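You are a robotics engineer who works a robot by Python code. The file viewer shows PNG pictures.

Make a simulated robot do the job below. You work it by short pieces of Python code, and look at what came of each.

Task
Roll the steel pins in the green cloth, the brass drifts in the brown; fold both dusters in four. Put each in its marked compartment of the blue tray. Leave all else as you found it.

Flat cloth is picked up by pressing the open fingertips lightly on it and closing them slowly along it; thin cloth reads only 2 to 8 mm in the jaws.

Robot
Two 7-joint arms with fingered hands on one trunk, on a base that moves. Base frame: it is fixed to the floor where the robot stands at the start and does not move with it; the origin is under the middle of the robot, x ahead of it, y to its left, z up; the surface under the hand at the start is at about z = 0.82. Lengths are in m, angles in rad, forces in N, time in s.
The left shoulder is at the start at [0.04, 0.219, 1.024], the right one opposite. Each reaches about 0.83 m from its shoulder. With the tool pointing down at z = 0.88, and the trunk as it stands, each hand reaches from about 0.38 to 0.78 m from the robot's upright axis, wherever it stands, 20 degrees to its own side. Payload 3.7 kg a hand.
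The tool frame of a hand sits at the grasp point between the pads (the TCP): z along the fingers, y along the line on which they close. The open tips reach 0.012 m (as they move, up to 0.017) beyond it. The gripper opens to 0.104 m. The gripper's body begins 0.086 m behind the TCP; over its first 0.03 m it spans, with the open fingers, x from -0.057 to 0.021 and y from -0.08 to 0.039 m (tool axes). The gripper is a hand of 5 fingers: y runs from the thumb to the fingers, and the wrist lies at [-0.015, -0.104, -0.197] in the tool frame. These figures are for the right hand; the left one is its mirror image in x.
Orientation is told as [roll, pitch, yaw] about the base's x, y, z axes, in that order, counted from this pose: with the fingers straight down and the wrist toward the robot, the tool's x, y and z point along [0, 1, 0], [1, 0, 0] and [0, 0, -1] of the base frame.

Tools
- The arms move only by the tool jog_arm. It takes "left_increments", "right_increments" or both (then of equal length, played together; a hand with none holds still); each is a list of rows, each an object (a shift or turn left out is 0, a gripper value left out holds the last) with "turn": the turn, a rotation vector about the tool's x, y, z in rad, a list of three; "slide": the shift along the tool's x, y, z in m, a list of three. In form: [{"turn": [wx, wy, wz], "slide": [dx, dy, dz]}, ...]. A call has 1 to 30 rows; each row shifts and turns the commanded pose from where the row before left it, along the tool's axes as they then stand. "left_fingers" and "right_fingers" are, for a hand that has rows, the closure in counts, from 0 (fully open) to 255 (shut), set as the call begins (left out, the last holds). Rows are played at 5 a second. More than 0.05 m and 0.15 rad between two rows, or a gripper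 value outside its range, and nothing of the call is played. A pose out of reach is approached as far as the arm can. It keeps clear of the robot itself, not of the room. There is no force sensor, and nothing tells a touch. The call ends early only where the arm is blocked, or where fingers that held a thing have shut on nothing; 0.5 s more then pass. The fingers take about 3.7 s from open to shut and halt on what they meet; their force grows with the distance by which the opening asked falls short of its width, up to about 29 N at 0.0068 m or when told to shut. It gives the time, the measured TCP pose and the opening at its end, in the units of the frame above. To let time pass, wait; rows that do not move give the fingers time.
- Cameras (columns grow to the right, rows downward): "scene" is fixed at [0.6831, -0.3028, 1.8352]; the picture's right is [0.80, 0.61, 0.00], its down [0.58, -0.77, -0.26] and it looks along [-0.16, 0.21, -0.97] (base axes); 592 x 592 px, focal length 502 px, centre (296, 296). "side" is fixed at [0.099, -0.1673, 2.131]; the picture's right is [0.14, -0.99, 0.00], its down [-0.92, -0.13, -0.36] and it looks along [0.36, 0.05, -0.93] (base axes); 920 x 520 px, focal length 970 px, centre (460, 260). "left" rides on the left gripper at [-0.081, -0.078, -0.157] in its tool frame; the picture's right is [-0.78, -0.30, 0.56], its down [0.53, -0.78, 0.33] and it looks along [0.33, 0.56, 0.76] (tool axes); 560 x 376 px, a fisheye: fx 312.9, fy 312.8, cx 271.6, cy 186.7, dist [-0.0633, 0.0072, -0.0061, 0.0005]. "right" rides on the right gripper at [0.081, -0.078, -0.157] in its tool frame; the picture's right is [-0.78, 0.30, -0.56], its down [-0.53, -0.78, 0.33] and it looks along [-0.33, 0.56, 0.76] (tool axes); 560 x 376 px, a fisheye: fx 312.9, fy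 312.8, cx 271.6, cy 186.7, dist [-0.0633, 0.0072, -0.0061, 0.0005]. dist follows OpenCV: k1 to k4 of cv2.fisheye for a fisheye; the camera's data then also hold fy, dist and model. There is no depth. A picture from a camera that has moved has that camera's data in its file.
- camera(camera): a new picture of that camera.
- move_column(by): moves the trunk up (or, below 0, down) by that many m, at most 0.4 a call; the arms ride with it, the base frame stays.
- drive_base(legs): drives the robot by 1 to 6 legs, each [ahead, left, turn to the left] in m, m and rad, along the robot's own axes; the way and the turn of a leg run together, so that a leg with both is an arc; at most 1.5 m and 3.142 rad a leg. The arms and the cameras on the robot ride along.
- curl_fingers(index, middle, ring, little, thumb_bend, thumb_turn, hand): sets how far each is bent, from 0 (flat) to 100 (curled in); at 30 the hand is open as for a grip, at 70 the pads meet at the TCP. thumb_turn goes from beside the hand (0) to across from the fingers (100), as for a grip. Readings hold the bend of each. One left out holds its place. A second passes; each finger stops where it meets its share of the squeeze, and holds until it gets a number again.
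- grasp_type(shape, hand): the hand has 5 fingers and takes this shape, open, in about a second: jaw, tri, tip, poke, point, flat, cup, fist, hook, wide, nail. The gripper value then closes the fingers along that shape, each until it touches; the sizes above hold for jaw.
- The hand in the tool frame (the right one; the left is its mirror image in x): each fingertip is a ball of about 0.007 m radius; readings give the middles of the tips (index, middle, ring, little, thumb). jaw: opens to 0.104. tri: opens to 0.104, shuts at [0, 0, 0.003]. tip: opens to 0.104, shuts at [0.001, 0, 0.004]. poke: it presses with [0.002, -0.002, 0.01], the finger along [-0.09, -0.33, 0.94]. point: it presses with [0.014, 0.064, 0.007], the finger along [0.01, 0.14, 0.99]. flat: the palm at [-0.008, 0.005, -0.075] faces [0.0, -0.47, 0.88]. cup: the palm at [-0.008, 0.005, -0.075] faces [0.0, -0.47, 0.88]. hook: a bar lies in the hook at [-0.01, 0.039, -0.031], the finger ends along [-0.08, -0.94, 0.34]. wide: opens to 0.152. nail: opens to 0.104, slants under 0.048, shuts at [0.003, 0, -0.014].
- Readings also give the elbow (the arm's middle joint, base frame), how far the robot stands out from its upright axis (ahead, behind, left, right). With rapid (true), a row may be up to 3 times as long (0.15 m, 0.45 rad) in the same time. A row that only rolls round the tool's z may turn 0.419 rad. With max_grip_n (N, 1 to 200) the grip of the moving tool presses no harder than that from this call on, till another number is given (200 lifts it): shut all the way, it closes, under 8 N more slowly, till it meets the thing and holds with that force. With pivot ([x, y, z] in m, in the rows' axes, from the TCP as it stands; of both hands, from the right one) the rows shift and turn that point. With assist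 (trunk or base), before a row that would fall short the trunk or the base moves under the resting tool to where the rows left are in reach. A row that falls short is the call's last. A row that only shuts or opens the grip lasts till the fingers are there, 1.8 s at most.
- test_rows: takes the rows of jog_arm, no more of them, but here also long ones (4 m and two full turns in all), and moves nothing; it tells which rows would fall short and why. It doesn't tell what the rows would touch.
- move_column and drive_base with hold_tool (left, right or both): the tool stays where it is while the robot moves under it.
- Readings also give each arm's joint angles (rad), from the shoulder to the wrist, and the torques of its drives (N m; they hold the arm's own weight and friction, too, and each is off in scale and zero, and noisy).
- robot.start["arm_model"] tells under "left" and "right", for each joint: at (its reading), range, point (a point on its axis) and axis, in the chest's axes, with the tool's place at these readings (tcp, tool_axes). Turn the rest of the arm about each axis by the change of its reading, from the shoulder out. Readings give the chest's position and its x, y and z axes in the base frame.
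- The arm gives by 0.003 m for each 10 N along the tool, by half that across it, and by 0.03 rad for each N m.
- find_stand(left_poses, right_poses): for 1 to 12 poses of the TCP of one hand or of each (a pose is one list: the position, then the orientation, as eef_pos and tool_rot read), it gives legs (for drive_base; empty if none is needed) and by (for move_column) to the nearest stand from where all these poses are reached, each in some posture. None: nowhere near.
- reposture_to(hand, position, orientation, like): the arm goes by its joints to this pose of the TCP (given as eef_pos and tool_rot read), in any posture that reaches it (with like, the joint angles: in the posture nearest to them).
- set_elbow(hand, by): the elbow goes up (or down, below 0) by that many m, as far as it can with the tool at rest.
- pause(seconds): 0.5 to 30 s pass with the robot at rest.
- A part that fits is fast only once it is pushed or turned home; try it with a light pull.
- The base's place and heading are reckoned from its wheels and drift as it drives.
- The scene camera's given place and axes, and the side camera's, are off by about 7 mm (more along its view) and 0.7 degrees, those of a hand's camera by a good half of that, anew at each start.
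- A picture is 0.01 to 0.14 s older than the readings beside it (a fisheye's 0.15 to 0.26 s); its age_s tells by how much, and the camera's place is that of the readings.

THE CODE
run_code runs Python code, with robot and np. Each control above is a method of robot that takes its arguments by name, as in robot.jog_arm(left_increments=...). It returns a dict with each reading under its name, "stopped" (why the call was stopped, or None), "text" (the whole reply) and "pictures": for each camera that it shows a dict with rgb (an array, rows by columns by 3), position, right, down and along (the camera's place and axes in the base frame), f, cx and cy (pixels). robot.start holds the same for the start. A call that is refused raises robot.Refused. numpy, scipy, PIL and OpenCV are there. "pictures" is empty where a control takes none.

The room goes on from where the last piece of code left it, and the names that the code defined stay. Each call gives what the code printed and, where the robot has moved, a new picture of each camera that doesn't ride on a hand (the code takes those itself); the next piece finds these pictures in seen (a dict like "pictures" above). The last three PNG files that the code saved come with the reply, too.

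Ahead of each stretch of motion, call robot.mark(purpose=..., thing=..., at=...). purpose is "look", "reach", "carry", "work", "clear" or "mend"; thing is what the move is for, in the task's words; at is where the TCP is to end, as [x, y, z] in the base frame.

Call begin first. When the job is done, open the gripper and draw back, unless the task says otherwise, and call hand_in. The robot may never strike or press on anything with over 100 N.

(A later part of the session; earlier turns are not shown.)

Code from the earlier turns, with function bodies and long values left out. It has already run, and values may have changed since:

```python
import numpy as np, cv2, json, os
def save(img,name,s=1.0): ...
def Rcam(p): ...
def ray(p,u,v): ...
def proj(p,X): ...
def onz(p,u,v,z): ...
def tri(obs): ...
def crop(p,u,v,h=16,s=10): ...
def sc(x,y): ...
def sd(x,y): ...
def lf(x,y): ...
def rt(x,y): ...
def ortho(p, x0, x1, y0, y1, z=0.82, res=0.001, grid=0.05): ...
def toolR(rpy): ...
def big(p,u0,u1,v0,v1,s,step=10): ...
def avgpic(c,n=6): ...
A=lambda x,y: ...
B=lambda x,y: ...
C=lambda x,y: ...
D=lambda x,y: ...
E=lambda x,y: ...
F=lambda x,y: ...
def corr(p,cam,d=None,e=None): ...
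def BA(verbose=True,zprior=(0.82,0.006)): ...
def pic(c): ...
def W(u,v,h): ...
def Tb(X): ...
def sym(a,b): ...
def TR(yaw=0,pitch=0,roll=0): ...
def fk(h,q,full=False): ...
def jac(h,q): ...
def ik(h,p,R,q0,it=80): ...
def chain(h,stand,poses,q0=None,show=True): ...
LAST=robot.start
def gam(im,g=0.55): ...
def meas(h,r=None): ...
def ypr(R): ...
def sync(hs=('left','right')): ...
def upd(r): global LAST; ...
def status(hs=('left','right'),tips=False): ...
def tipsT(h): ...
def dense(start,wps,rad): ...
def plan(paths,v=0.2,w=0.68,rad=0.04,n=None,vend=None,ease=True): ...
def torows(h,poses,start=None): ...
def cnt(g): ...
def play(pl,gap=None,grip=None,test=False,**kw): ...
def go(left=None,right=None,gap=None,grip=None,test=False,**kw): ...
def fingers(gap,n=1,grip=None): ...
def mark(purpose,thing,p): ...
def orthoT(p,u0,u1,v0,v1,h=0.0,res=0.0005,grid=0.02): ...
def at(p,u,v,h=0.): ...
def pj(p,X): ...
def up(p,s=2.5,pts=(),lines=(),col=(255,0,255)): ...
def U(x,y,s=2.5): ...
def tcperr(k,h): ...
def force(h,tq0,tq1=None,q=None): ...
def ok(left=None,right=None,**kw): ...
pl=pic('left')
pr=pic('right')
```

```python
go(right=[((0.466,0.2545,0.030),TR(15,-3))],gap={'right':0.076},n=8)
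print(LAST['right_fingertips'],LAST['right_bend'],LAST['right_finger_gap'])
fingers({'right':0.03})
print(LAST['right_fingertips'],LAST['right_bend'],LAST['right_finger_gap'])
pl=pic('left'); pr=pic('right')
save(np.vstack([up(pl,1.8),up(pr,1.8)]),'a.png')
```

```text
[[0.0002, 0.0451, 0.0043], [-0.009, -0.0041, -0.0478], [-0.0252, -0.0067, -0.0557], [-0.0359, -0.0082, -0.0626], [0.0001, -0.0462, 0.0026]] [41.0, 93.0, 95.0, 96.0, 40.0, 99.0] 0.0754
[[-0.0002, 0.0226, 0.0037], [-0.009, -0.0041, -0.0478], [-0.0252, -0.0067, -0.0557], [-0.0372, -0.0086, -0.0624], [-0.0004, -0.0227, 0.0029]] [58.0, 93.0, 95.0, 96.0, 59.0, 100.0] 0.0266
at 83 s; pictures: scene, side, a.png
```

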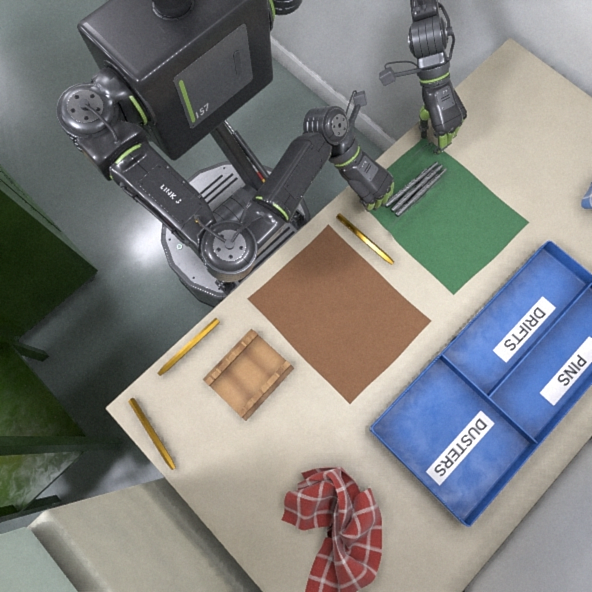

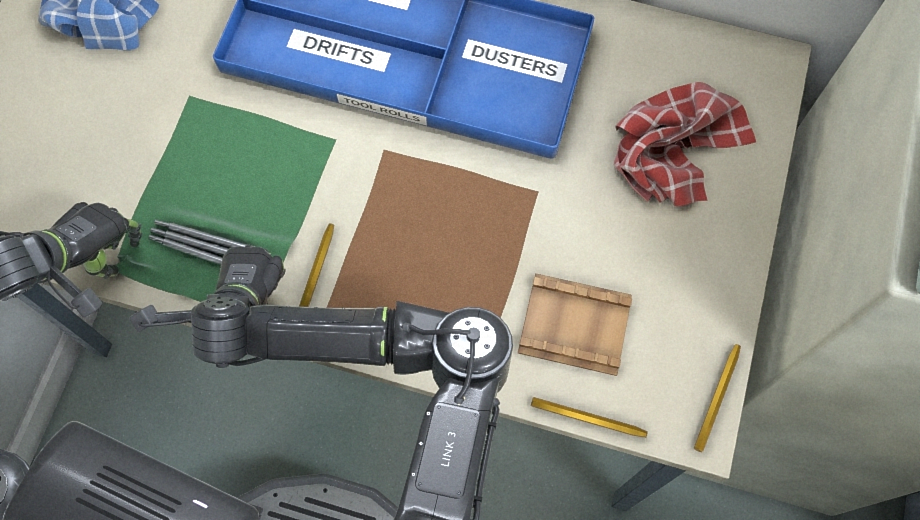

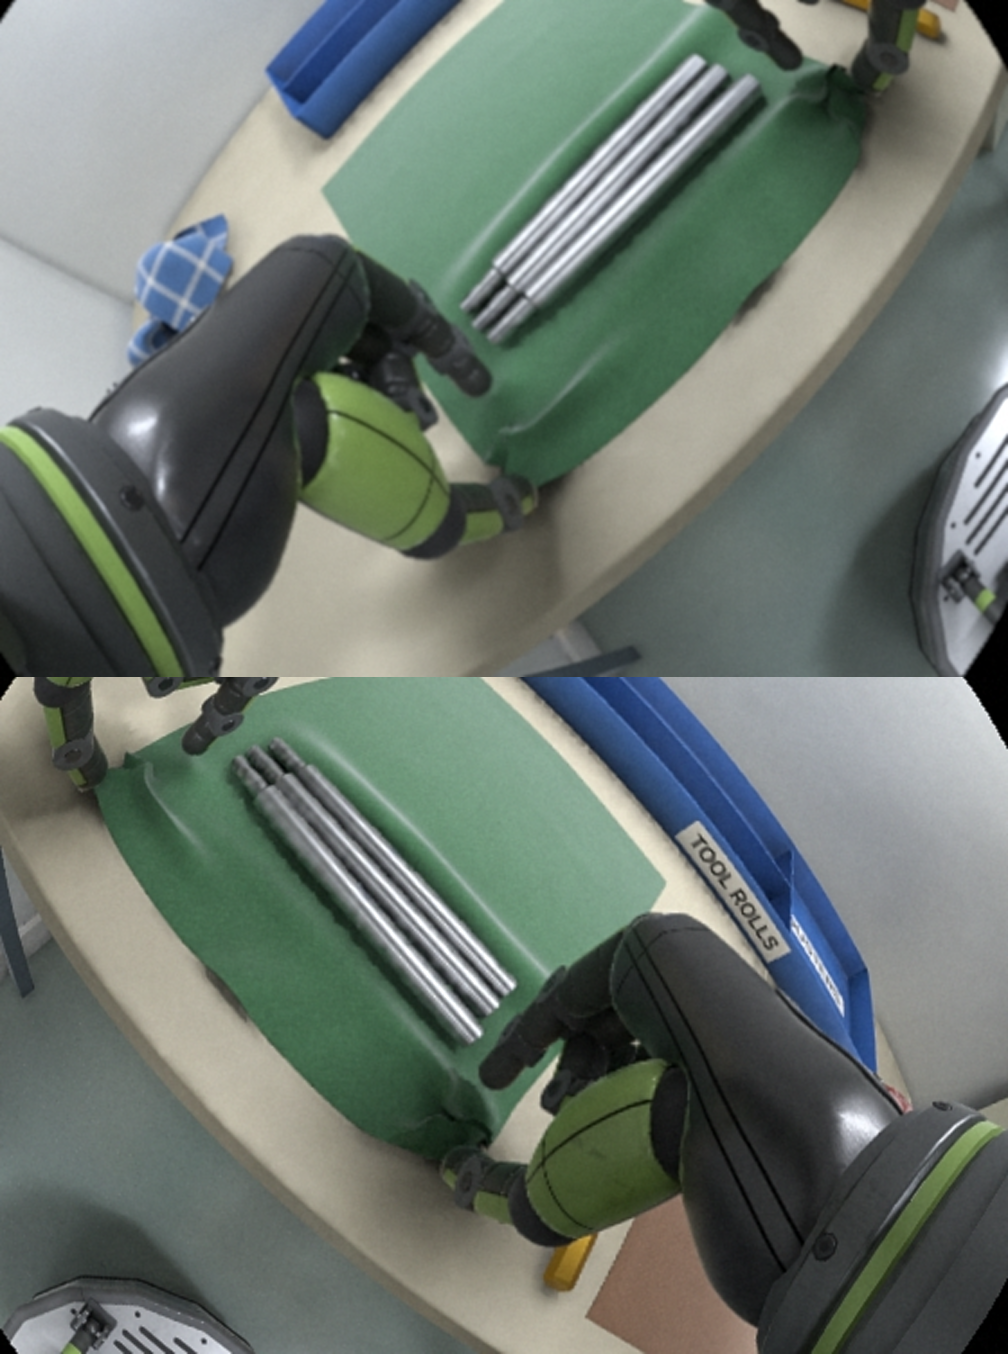

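```python
go(left=[((0.4665,0.444,0.0115),TR(-15,-3))],right=[((0.469,0.2535,0.0150),TR(15,-3))],v=0.05,vend=0.02)
status(tips=False)
go(left=[((0.4745,0.4445,0.0113),TR(-15,-2))],right=[((0.475,0.253,0.0148),TR(15,-2))],v=0.006,ease=False,n=9,gap={'left':0.002,'right':0.002},grip=6)
status(); print(LAST['left_fingertips'],LAST['right_fingertips'])
pl=pic('left'); pr=pic('right')
save(np.vstack([up(pl,1.8),up(pr,1.8)]),'a.png')
```

```text
t 83.8 base [0.065 0.122] head 0.0 chest z 1.095
  left [0.4657 0.4429 0.014 ] [-15.3  -2.8  -0.1] meas-cmd mm [-0.8 -1.1  2.5] gap 0.0338 bend [57.0, 93.0, 95.0, 96.0, 58.0, 100.0] 
      elbow [0.13 0.66 0.27] q [1.346, 1.538, -1.606, 2.236, 0.993, -0.77, 0.654] tq [7.09, 1.1, 5.11, 3.1, -0.43, 0.35, -0.19]
  right [0.4676 0.2529 0.0159] [15.  -2.8  0.1] meas-cmd mm [-1.4 -0.6  0.9] gap 0.0283 bend [58.0, 93.0, 95.0, 96.0, 59.0, 100.0] 
      elbow [ 0.41 -0.08  0.2 ] q [1.347, 0.019, -1.597, 1.826, -2.489, 1.571, -1.607] tq [12.73, -0.15, 5.12, 0.49, -0.3, -0.07, -0.07]
t 86.1 base [0.065 0.122] head 0.0 chest z 1.095
  left [0.4732 0.4441 0.0127] [-15.3  -2.4   0. ] meas-cmd mm [-1.3 -0.4  1.4] gap 0.007 bend [70.0, 99.0, 100.0, 100.0, 68.0, 100.0] 
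      elbow [0.14 0.66 0.27] q [1.346, 1.515, -1.602, 2.206, 1.009, -0.777, 0.641] tq [6.35, 1.38, 5.69, 2.65, -0.62, 0.39, -0.27]
  right [0.4725 0.2531 0.0156] [15.2 -2.2  0. ] meas-cmd mm [-2.5  0.1  0.8] gap 0.0 bend [70.0, 96.0, 97.0, 99.0, 68.0, 100.0] 
      elbow [ 0.41 -0.08  0.21] q [1.351, 0.023, -1.592, 1.805, -2.475, 1.555, -1.627] tq [12.79, 0.09, 5.08, 0.04, -0.4, 0.19, -0.05]
[[-0.0012, 0.0059, 0.0024], [0.0076, -0.0022, -0.0559], [0.0235, -0.0089, -0.0641], [0.0355, -0.0085, -0.0693], [0.0003, -0.0085, 0.0023]] [[0.0022, 0.0041, 0.0035], [-0.0085, -0.0042, -0.0511], [-0.025, -0.0054, -0.0587], [-0.0365, -0.0068, -0.0651], [0.0002, -0.0113, 0.0032]]
at 86 s; pictures: scene, side, a.png
```

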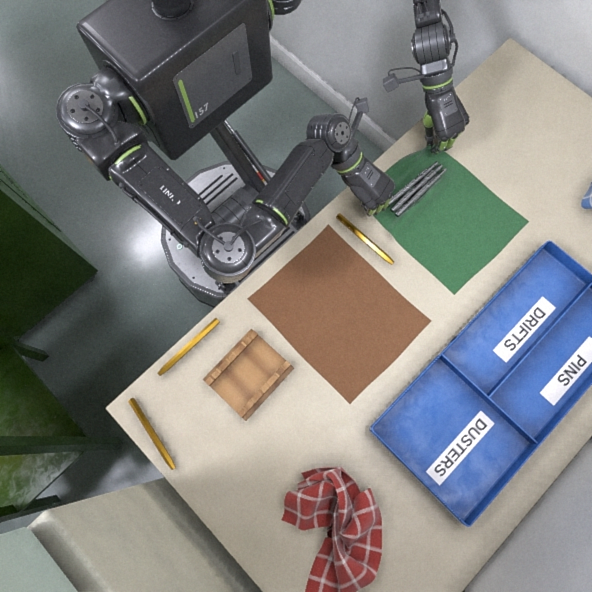

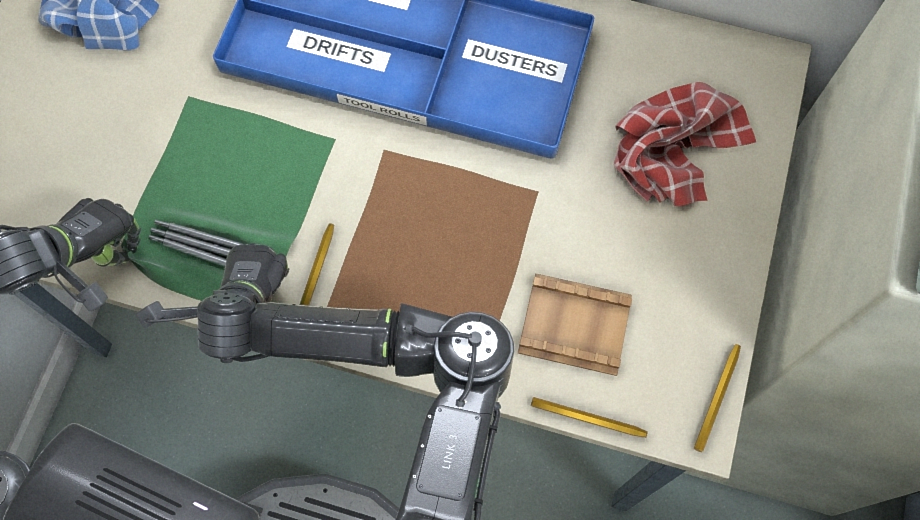

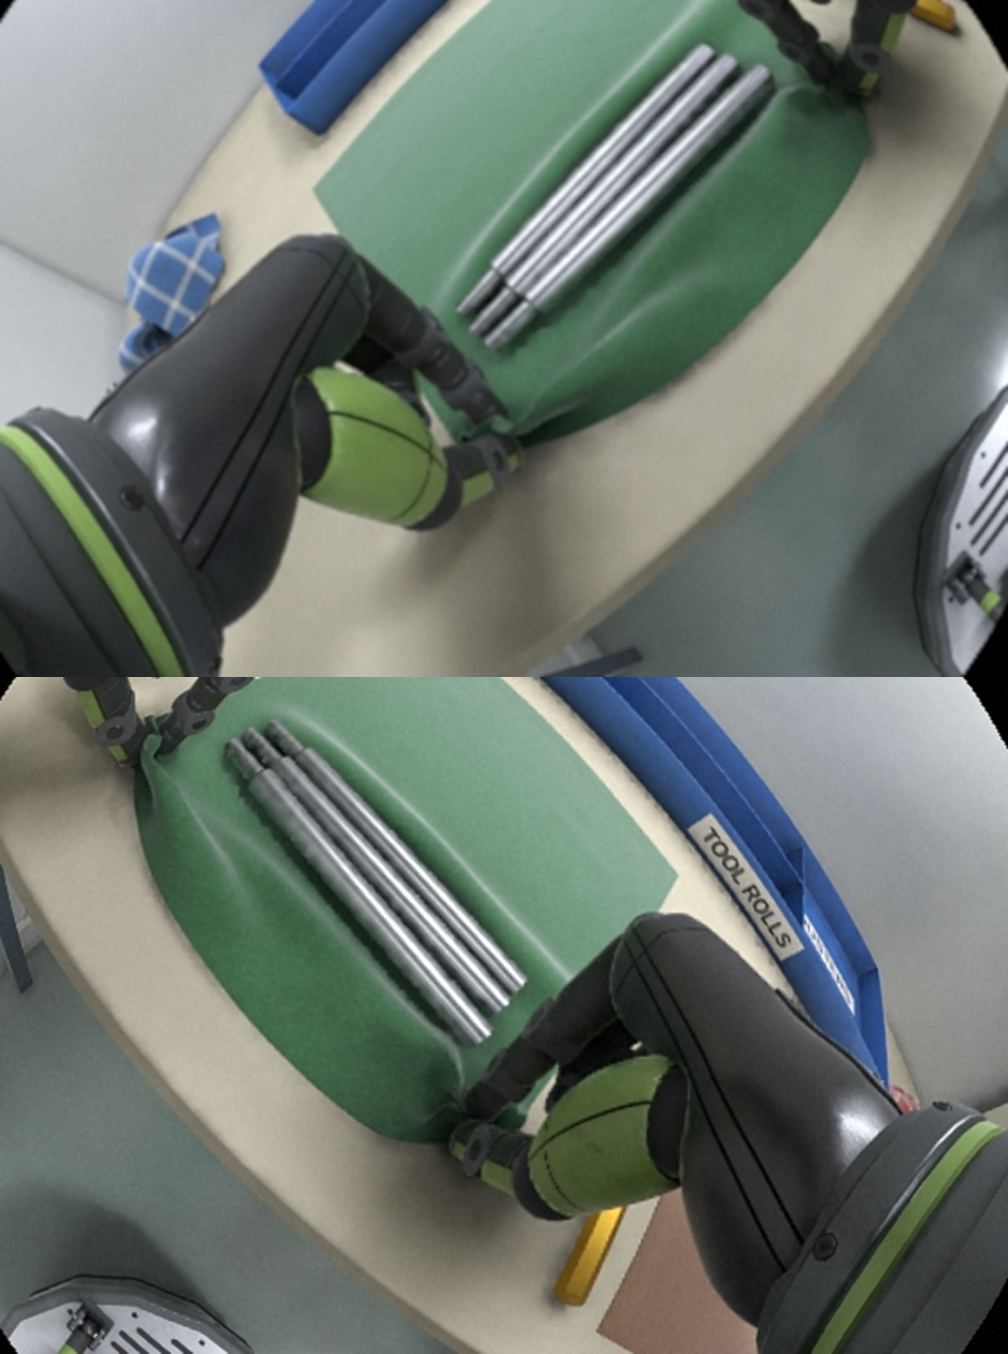

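```python
mark('work','green cloth',(0.495,0.446,0.035))
go(left=[((0.476,0.445,0.022),TR(-15,-2)),((0.494,0.447,0.033),TR(-15,-2))],right=[((0.476,0.2525,0.026),TR(15,-2)),((0.494,0.251,0.037),TR(15,-2))],v=0.04,rad=0.01)
status(); print(LAST['left_fingertips'],LAST['right_fingertips'])
pl=pic('left'); pr=pic('right')
save(np.vstack([up(pl,1.8),up(pr,1.8)]),'a.png')
```

```text
t 87.5 base [0.065 0.122] head 0.0 chest z 1.095
  left [0.4932 0.4471 0.0322] [-15.3  -2.4   0.1] meas-cmd mm [-0.8  0.1 -0.8] gap 0.0067 bend [70.0, 100.0, 100.0, 100.0, 68.0, 100.0] 
      elbow [0.15 0.66 0.27] q [1.386, 1.478, -1.555, 2.154, 1.103, -0.829, 0.574] tq [9.73, 2.03, 7.0, 2.89, -0.68, 0.94, -0.15]
  right [0.493  0.2502 0.0354] [15.  -2.  -0.2] meas-cmd mm [-1.  -0.8 -1.6] gap 0.0 bend [70.0, 94.0, 96.0, 97.0, 69.0, 100.0] 
      elbow [ 0.41 -0.09  0.22] q [1.395, 0.035, -1.555, 1.766, -2.421, 1.538, -1.682] tq [14.77, -1.34, 6.87, 0.94, -0.85, -0.04, 0.06]
[[-0.0012, 0.0059, 0.0024], [0.0088, -0.0022, -0.0586], [0.0254, -0.0039, -0.0658], [0.0369, -0.0062, -0.0713], [0.0002, -0.008, 0.0021]] [[0.0022, 0.0041, 0.0035], [-0.0093, -0.0041, -0.0479], [-0.0249, -0.0066, -0.0559], [-0.0365, -0.0077, -0.0629], [0.0002, -0.0113, 0.0032]]
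at 87 s; pictures: scene, side, a.png
```

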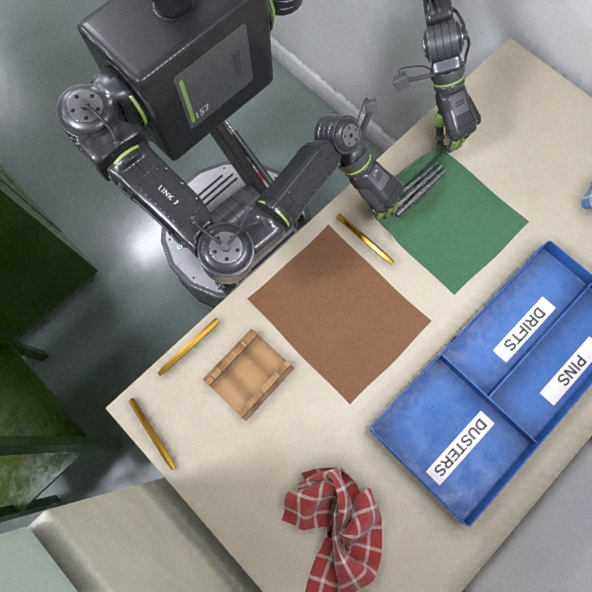

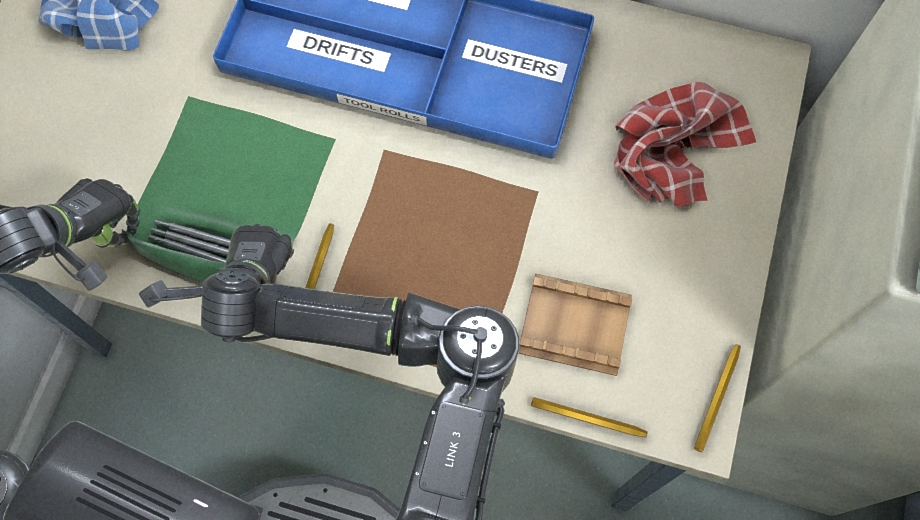

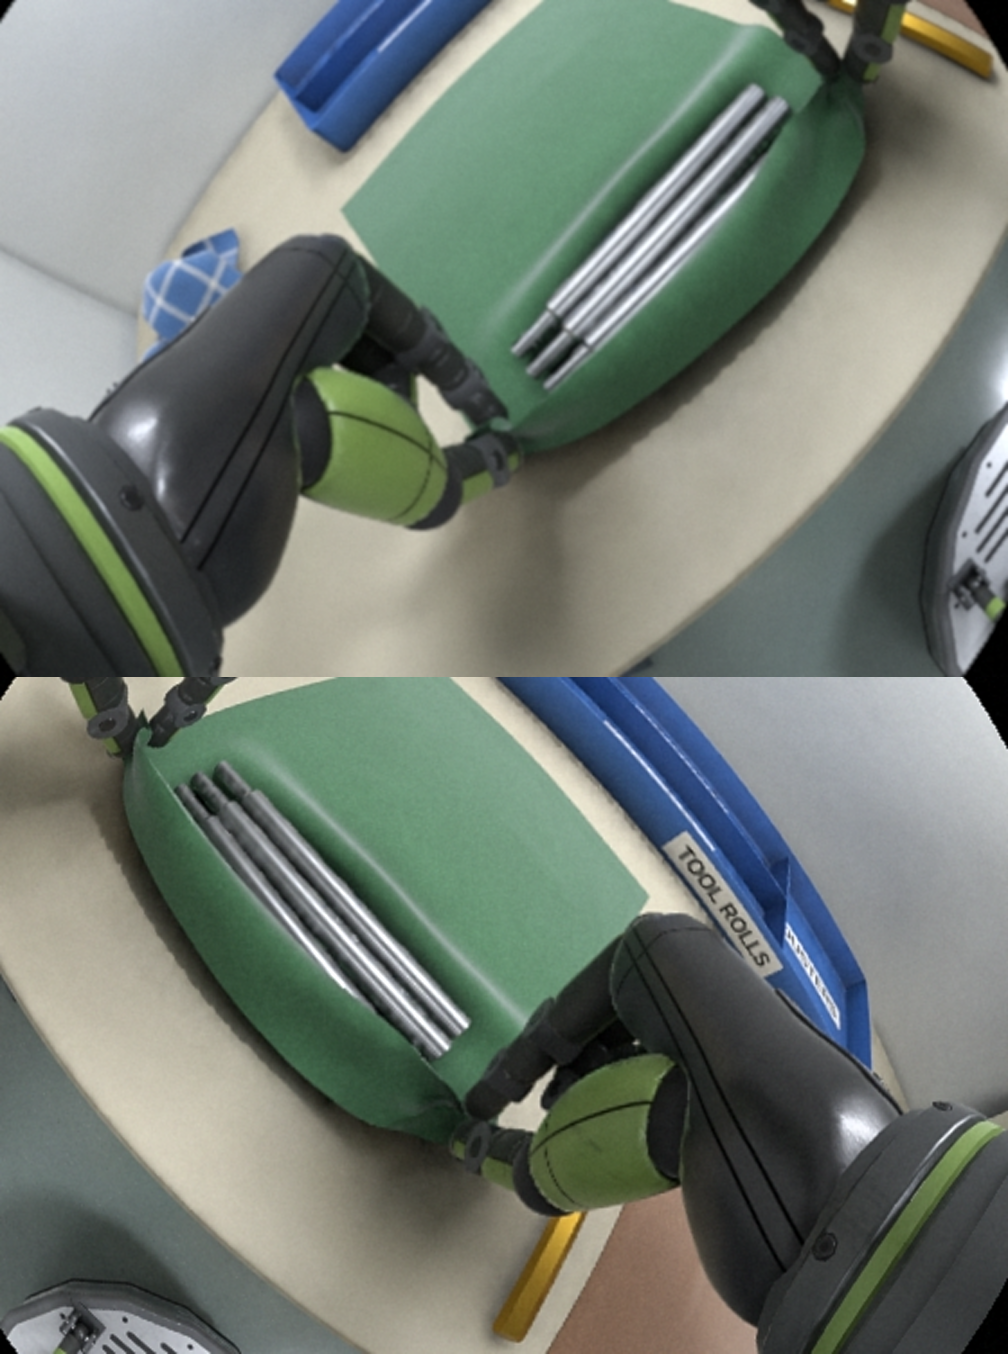

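```python
mark('work','green cloth',(0.585,0.449,0.017))
go(left=[((0.52,0.449,0.035),TR(-15,-1)),((0.555,0.4495,0.032),TR(-15,0))],right=[((0.52,0.249,0.039),TR(15,-1)),((0.555,0.2485,0.036),TR(15,0))],v=0.04,rad=0.01)
status(); print(LAST['left_fingertips'],LAST['right_fingertips'])
pl=pic('left'); pr=pic('right')
save(np.vstack([up(pl,1.8),up(pr,1.8)]),'a.png')
pc=pic('scene'); ps=pic('side')
save(np.hstack([orthoT(p,0.39,0.78,0.15,0.52,h=0.008,res=0.0006) for p in (ps,pc)]),'b.png')
```

```text
t 89.5 base [0.065 0.122] head 0.0 chest z 1.096
  left [0.5547 0.449  0.0314] [-14.9  -0.5   0. ] meas-cmd mm [-0.3 -0.5 -0.6] gap 0.0067 bend [70.0, 100.0, 100.0, 100.0, 68.0, 100.0] 
      elbow [0.21 0.64 0.26] q [1.445, 1.295, -1.578, 1.913, 1.206, -0.86, 0.482] tq [12.64, 0.18, 7.96, 2.41, -0.63, 1.06, -0.06]
  right [0.5535 0.2474 0.0345] [15.2  0.1 -0.2] meas-cmd mm [-1.5 -1.1 -1.5] gap 0.0 bend [70.0, 94.0, 96.0, 97.0, 69.0, 100.0] 
      elbow [ 0.42 -0.09  0.23] q [1.415, 0.033, -1.532, 1.541, -2.344, 1.398, -1.857] tq [16.16, -0.09, 6.85, 0.71, -0.81, -0.11, 0.06]
[[-0.0012, 0.0059, 0.0024], [0.0088, -0.0022, -0.0586], [0.0254, -0.0039, -0.0658], [0.0369, -0.0062, -0.0713], [0.0002, -0.008, 0.0021]] [[0.0022, 0.0041, 0.0035], [-0.0093, -0.0041, -0.0479], [-0.0249, -0.0066, -0.0559], [-0.0365, -0.0077, -0.0629], [0.0002, -0.0113, 0.0032]]
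at 90 s; pictures: scene, side, a.png, b.png
```

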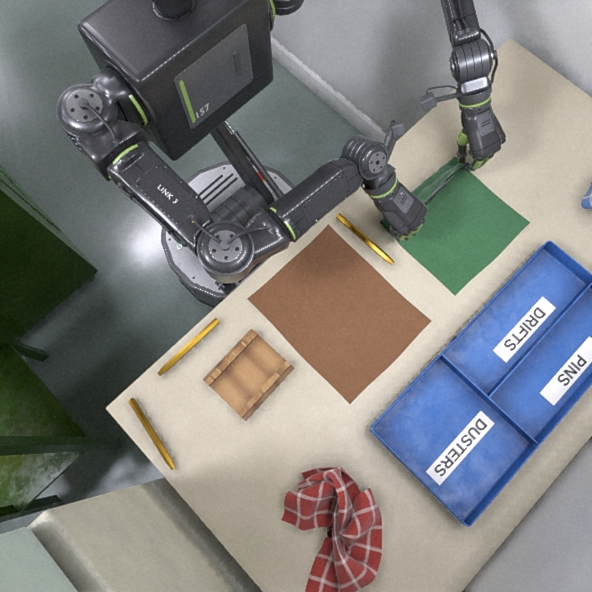

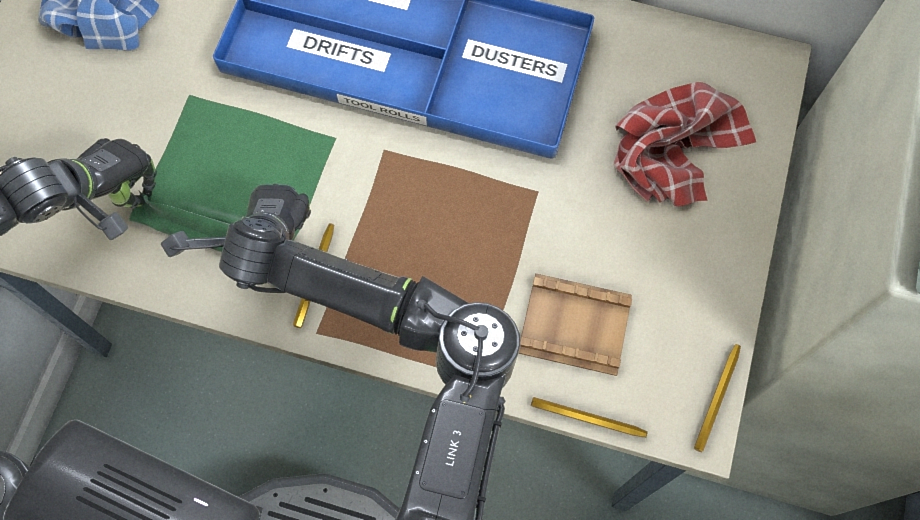

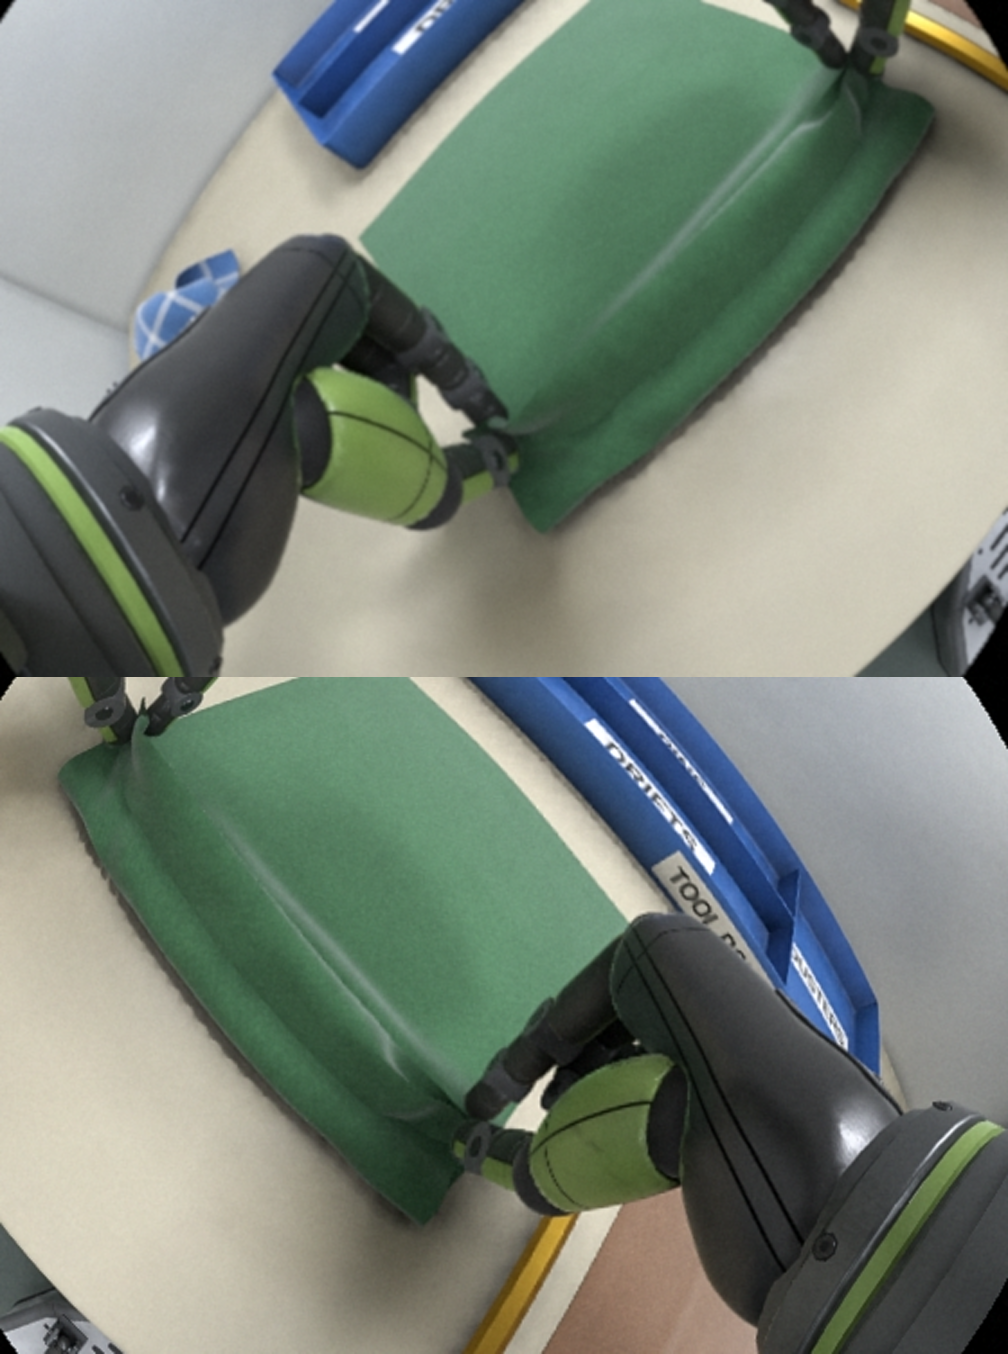

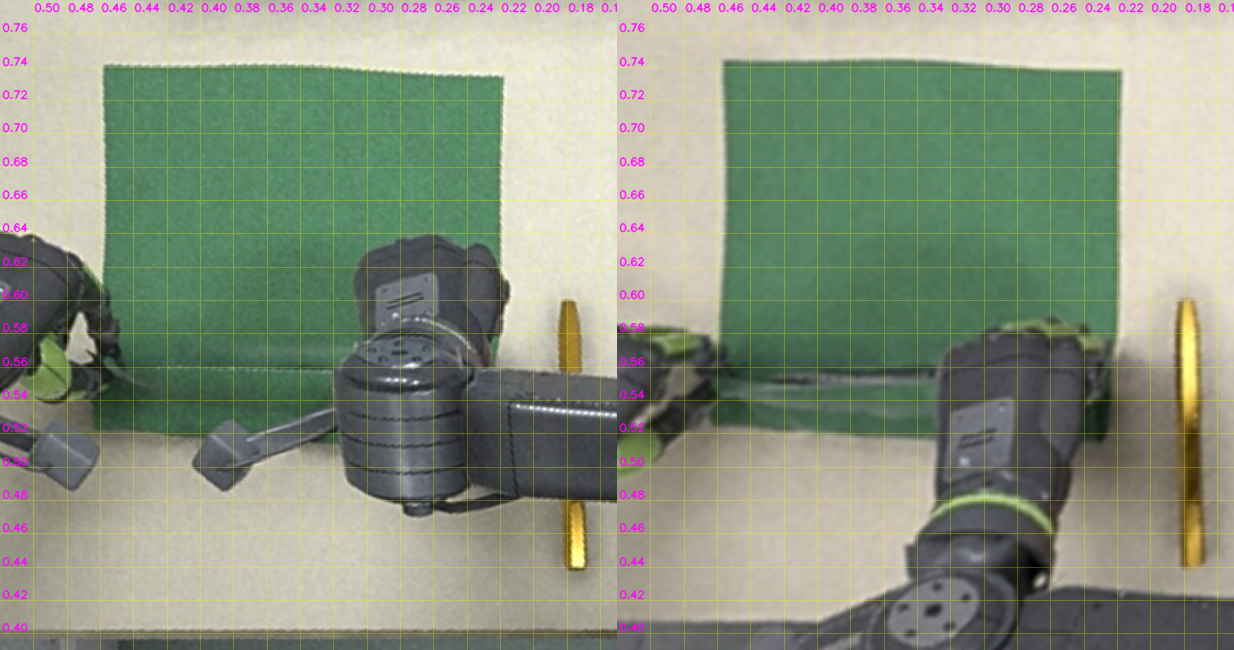

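```python
mark('work','green cloth',(0.596,0.4495,0.016))
go(left=[((0.583,0.4495,0.028),TR(-15,2)),((0.596,0.4495,0.0165),TR(-15,5))],right=[((0.583,0.2485,0.032),TR(15,2)),((0.595,0.2485,0.0205),TR(15,5))],v=0.035,rad=0.01)
status(); print(LAST['left_fingertips'],LAST['right_fingertips'])
pl=pic('left'); pr=pic('right')
save(np.vstack([up(pl,1.8),up(pr,1.8)]),'a.png')
pc=pic('scene'); ps=pic('side')
save(np.hstack([orthoT(p,0.45,0.78,0.15,0.52,h=0.008,res=0.0006) for p in (ps,pc)]),'b.png')
```

```text
t 91.4 base [0.065 0.122] head 0.0 chest z 1.096
  left [0.5953 0.4491 0.0157] [-15.    4.8  -0.2] meas-cmd mm [-0.7 -0.4 -0.8] gap 0.0067 bend [70.0, 100.0, 100.0, 100.0, 68.0, 100.0] 
      elbow [0.25 0.62 0.26] q [1.445, 1.127, -1.574, 1.676, 1.314, -0.925, 0.365] tq [17.28, 0.7, 8.22, 4.07, -0.42, 0.88, -0.33]
  right [0.5936 0.2475 0.0186] [15.3  5.2 -0.1] meas-cmd mm [-1.4 -1.  -1.9] gap 0.0 bend [70.0, 94.0, 96.0, 97.0, 69.0, 100.0] 
      elbow [ 0.41 -0.07  0.22] q [1.398, -0.026, -1.497, 1.279, -2.246, 1.314, -2.054] tq [17.49, -0.6, 6.57, 0.97, -0.6, -0.23, 0.09]
[[-0.0012, 0.0059, 0.0024], [0.0088, -0.0022, -0.0586], [0.0254, -0.0039, -0.0658], [0.0369, -0.0062, -0.0713], [0.0002, -0.008, 0.0021]] [[0.0022, 0.0041, 0.0035], [-0.0093, -0.0041, -0.0479], [-0.0249, -0.0066, -0.0559], [-0.0365, -0.0077, -0.0629], [0.0002, -0.0113, 0.0032]]
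at 92 s; pictures: scene, side, a.png, b.png
```

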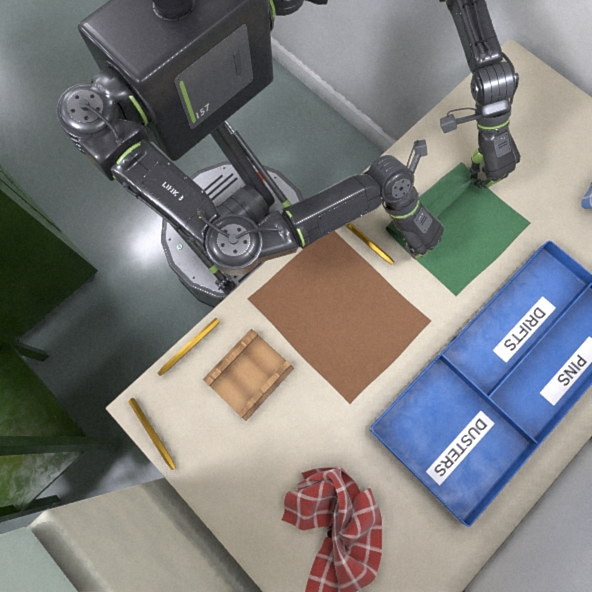

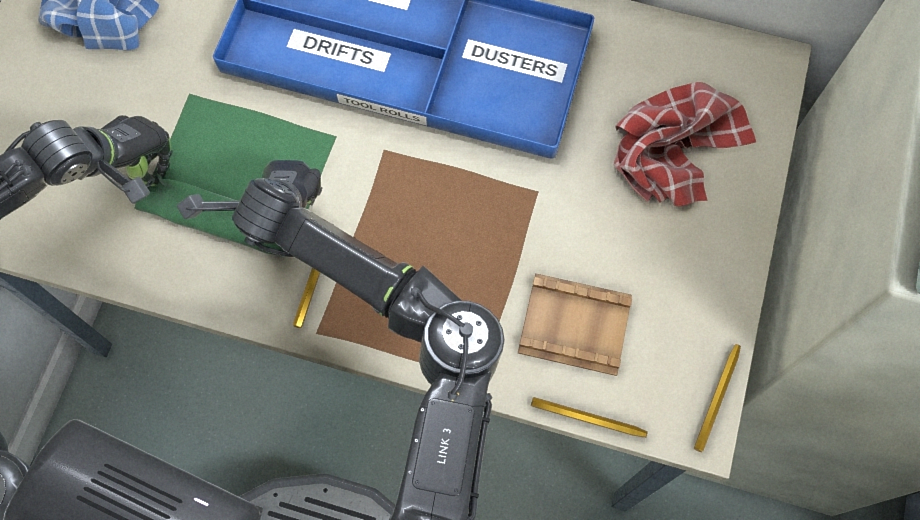

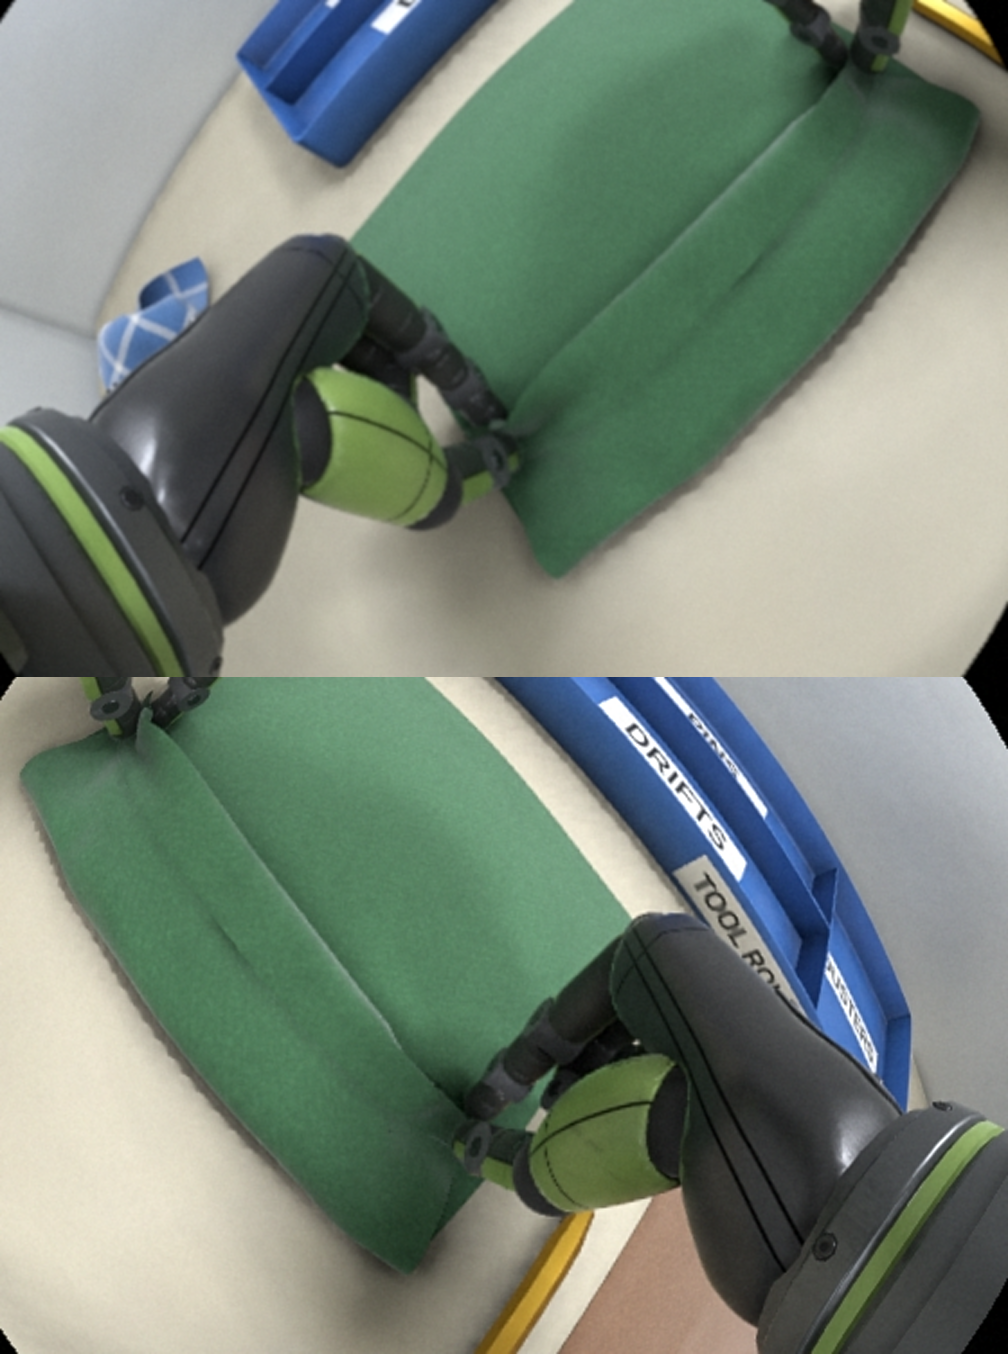

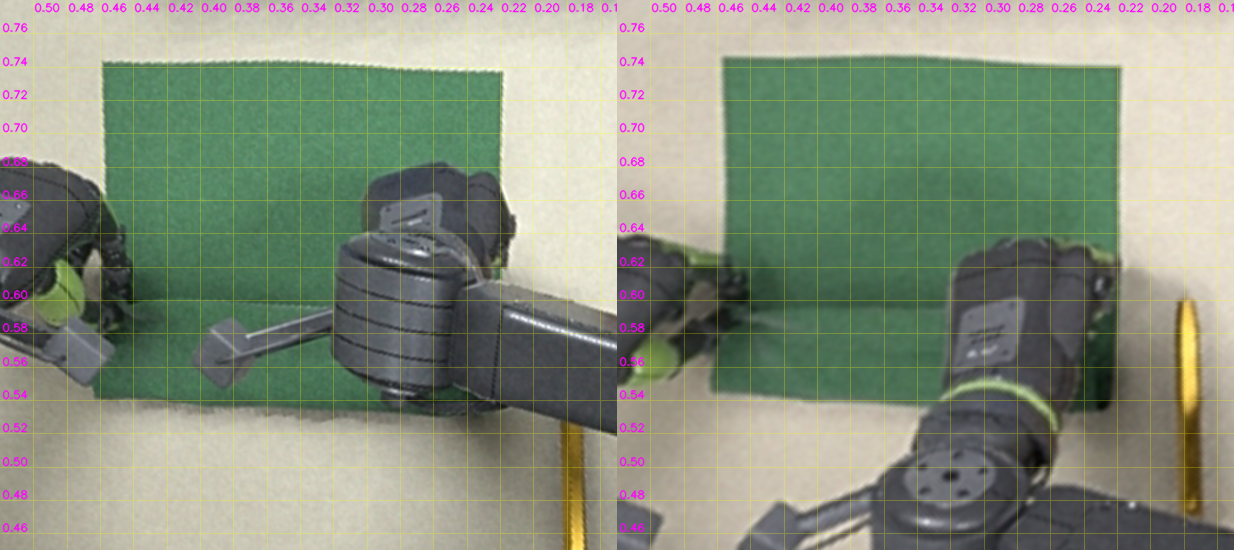

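```python
mark('clear','green cloth',(0.6,0.455,0.06))
go(left=[((0.598,0.4495,0.0175),TR(-15,5))],right=[((0.597,0.2485,0.0215),TR(15,5))],gap={'left':0.022,'right':0.022},n=4)
Lw=[((0.598,0.458,0.06),TR(-12,2)),((0.53,0.36,0.08),TR(0,-20))]
Rw=[((0.597,0.24,0.06),TR(18,2)),((0.60,0.12,0.06),TR(50,0))]
g,t=ok(left=Lw,right=Rw)
if g:
    go(left=Lw,right=Rw,v=0.15,rad=0.03)
    mark('reach','green cloth',(0.47,0.342,-0.03))
    upd(robot.grasp_type(shape='flat',hand='left'))
status(); print(LAST['left_fingertips'])
pl=pic('left'); pr=pic('right')
save(np.vstack([up(pl,1.8),up(pr,1.8)]),'a.png')
pc=pic('scene'); ps=pic('side')
save(np.hstack([orthoT(p,0.45,0.78,0.15,0.52,h=0.008,res=0.0006) for p in (ps,pc)]),'b.png')
```

```text
t 97.4 base [0.065 0.122] head 0.0 chest z 1.096
  left [0.5296 0.3597 0.0791] [  0.  -20.2  -0. ] meas-cmd mm [-0.4 -0.3 -0.9] gap 0.096 bend [3.0, 2.0, 8.0, 14.0, 34.0, 11.0] 
      elbow [0.23 0.63 0.25] q [1.374, 1.22, -1.55, 2.374, 0.424, -1.192, 1.396] tq [12.33, 0.59, 6.35, 3.37, -1.12, 0.37, -0.18]
  right [0.5982 0.1193 0.0572] [49.7  0.1 -0.2] meas-cmd mm [-1.8 -0.7 -2.8] gap 0.0214 bend [62.0, 93.0, 95.0, 96.0, 62.0, 100.0] 
      elbow [ 0.39 -0.22  0.23] q [1.41, 0.468, -1.412, 1.585, -1.878, 1.031, -2.873] tq [16.95, 0.71, 7.51, 0.6, -0.15, -0.66, 0.01]
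[[-0.0117, 0.094, -0.0222], [0.0108, 0.1032, -0.0154], [0.0317, 0.0894, -0.0151], [0.0564, 0.0672, -0.0275], [-0.046, 0.0535, -0.0445]]
at 97 s; pictures: scene, side, a.png, b.png
```

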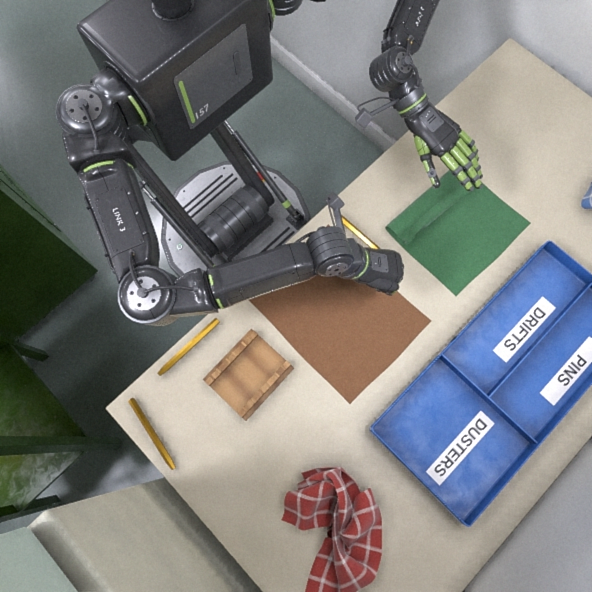

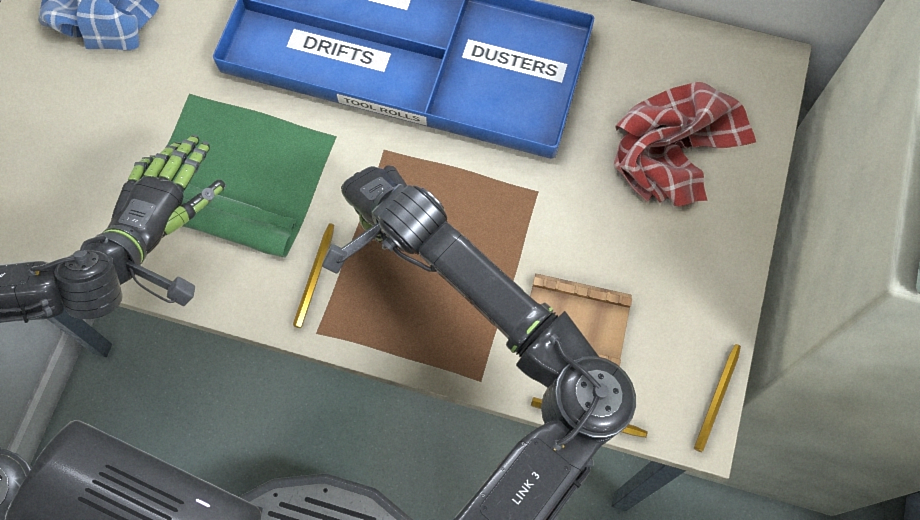

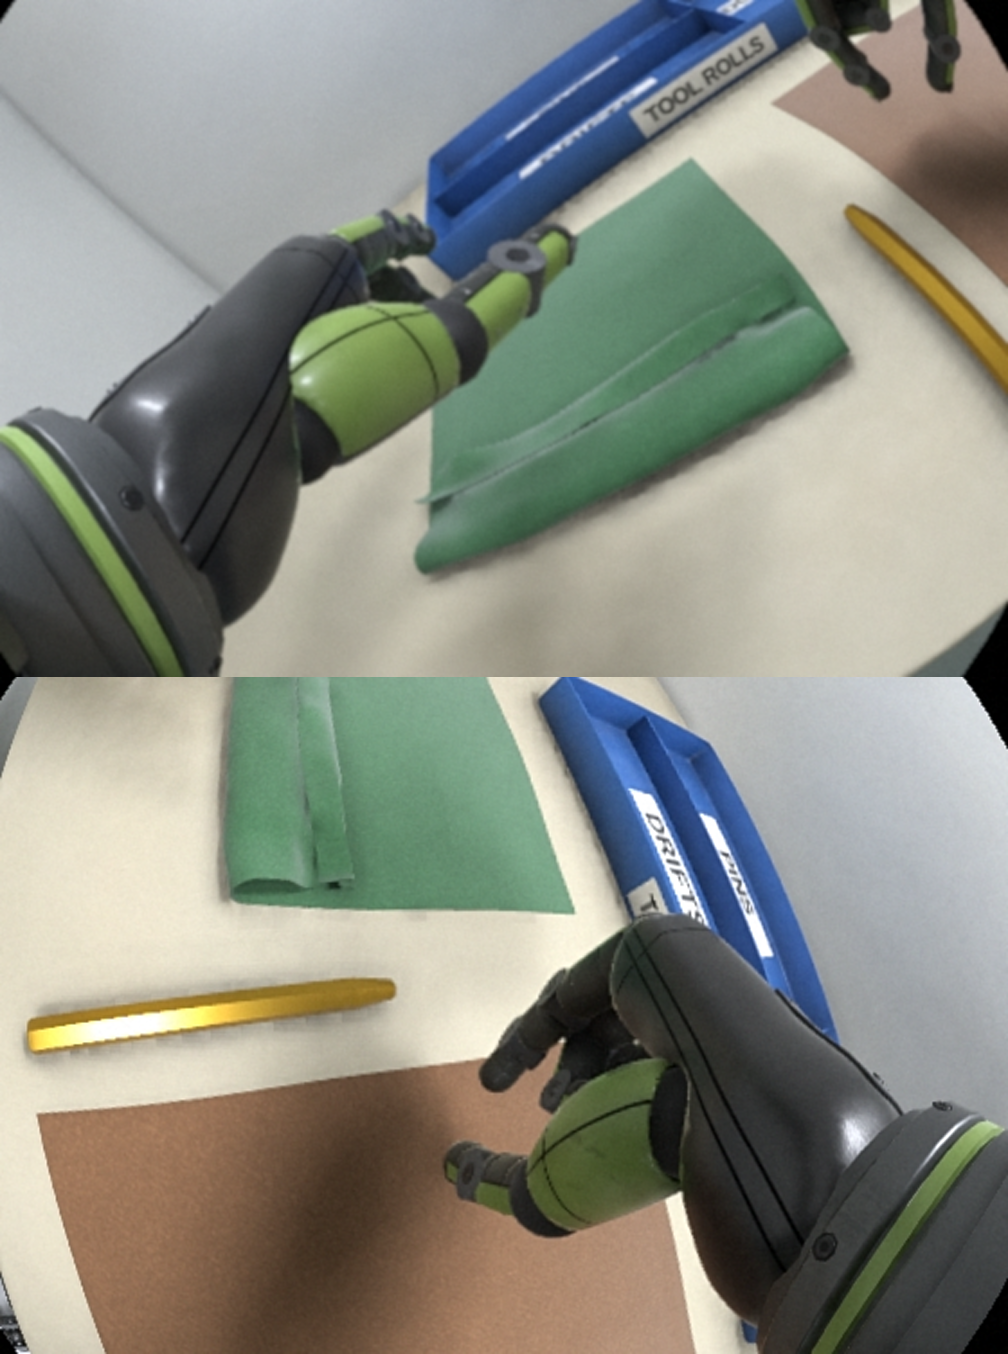

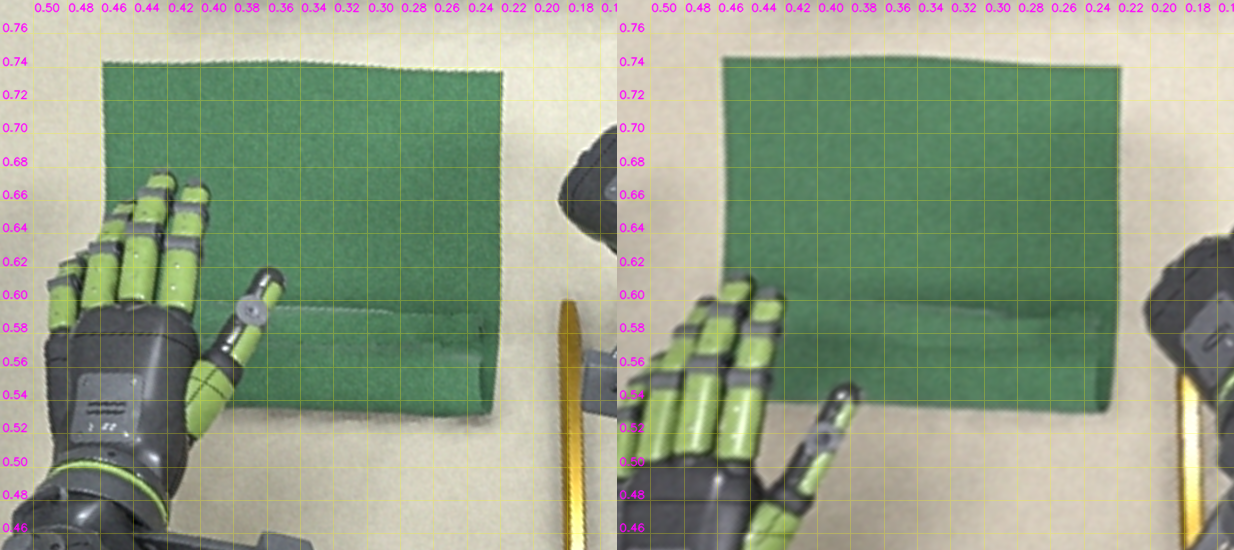

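```python
def tcp_for(tool_pt,R,X): return np.array(X,float)-R@np.array(tool_pt)
Rf=TR(-2,-30)
p=tcp_for([0.011,0.105,-0.018],Rf,(0.578,0.352,0.04))
print(p)
mark('reach','green cloth',p)
g,t=ok(left=[(p,Rf)])
if g: go(left=[(p,Rf)],v=0.12)
status(['left'],tips=True); print(LAST['left_fingertips'])
pl=pic('left'); pr=pic('right')
save(np.vstack([up(pl,1.8),up(pr,1.8)]),'a.png')
pc=pic('scene'); ps=pic('side')
save(np.hstack([big(pc,350,510,90,250,5),big(ps,60,260,140,340,4)]),'b.png')
```

```text
[ 0.4957  0.3439 -0.0281]
t 99.0 base [0.065 0.122] head 0.0 chest z 1.095
  left [ 0.4955  0.343  -0.0292] [ -1.9 -29.9  -0. ] meas-cmd mm [-0.3 -0.9 -1.1] gap 0.096 bend [0.0, 0.0, 0.0, 0.0, 70.0, 0.0] 
      elbow [0.22 0.63 0.19] q [0.991, 1.159, -1.744, 2.339, -0.365, -1.19, 1.761] tq [11.51, 2.69, 6.32, 5.11, -1.09, -0.11, -0.17]
      tips [[0.5671, 0.3281, 0.039], [0.5773, 0.3505, 0.0409], [0.5689, 0.3739, 0.0404], [0.5455, 0.3967, 0.0399], [0.5202, 0.3011, 0.0403]]
[[-0.0125, 0.0965, -0.0232], [0.0102, 0.1056, -0.0201], [0.0333, 0.0975, -0.0242], [0.0553, 0.0763, -0.0358], [-0.041, 0.0573, -0.0472]]
at 99 s; pictures: scene, side, a.png, b.png
```

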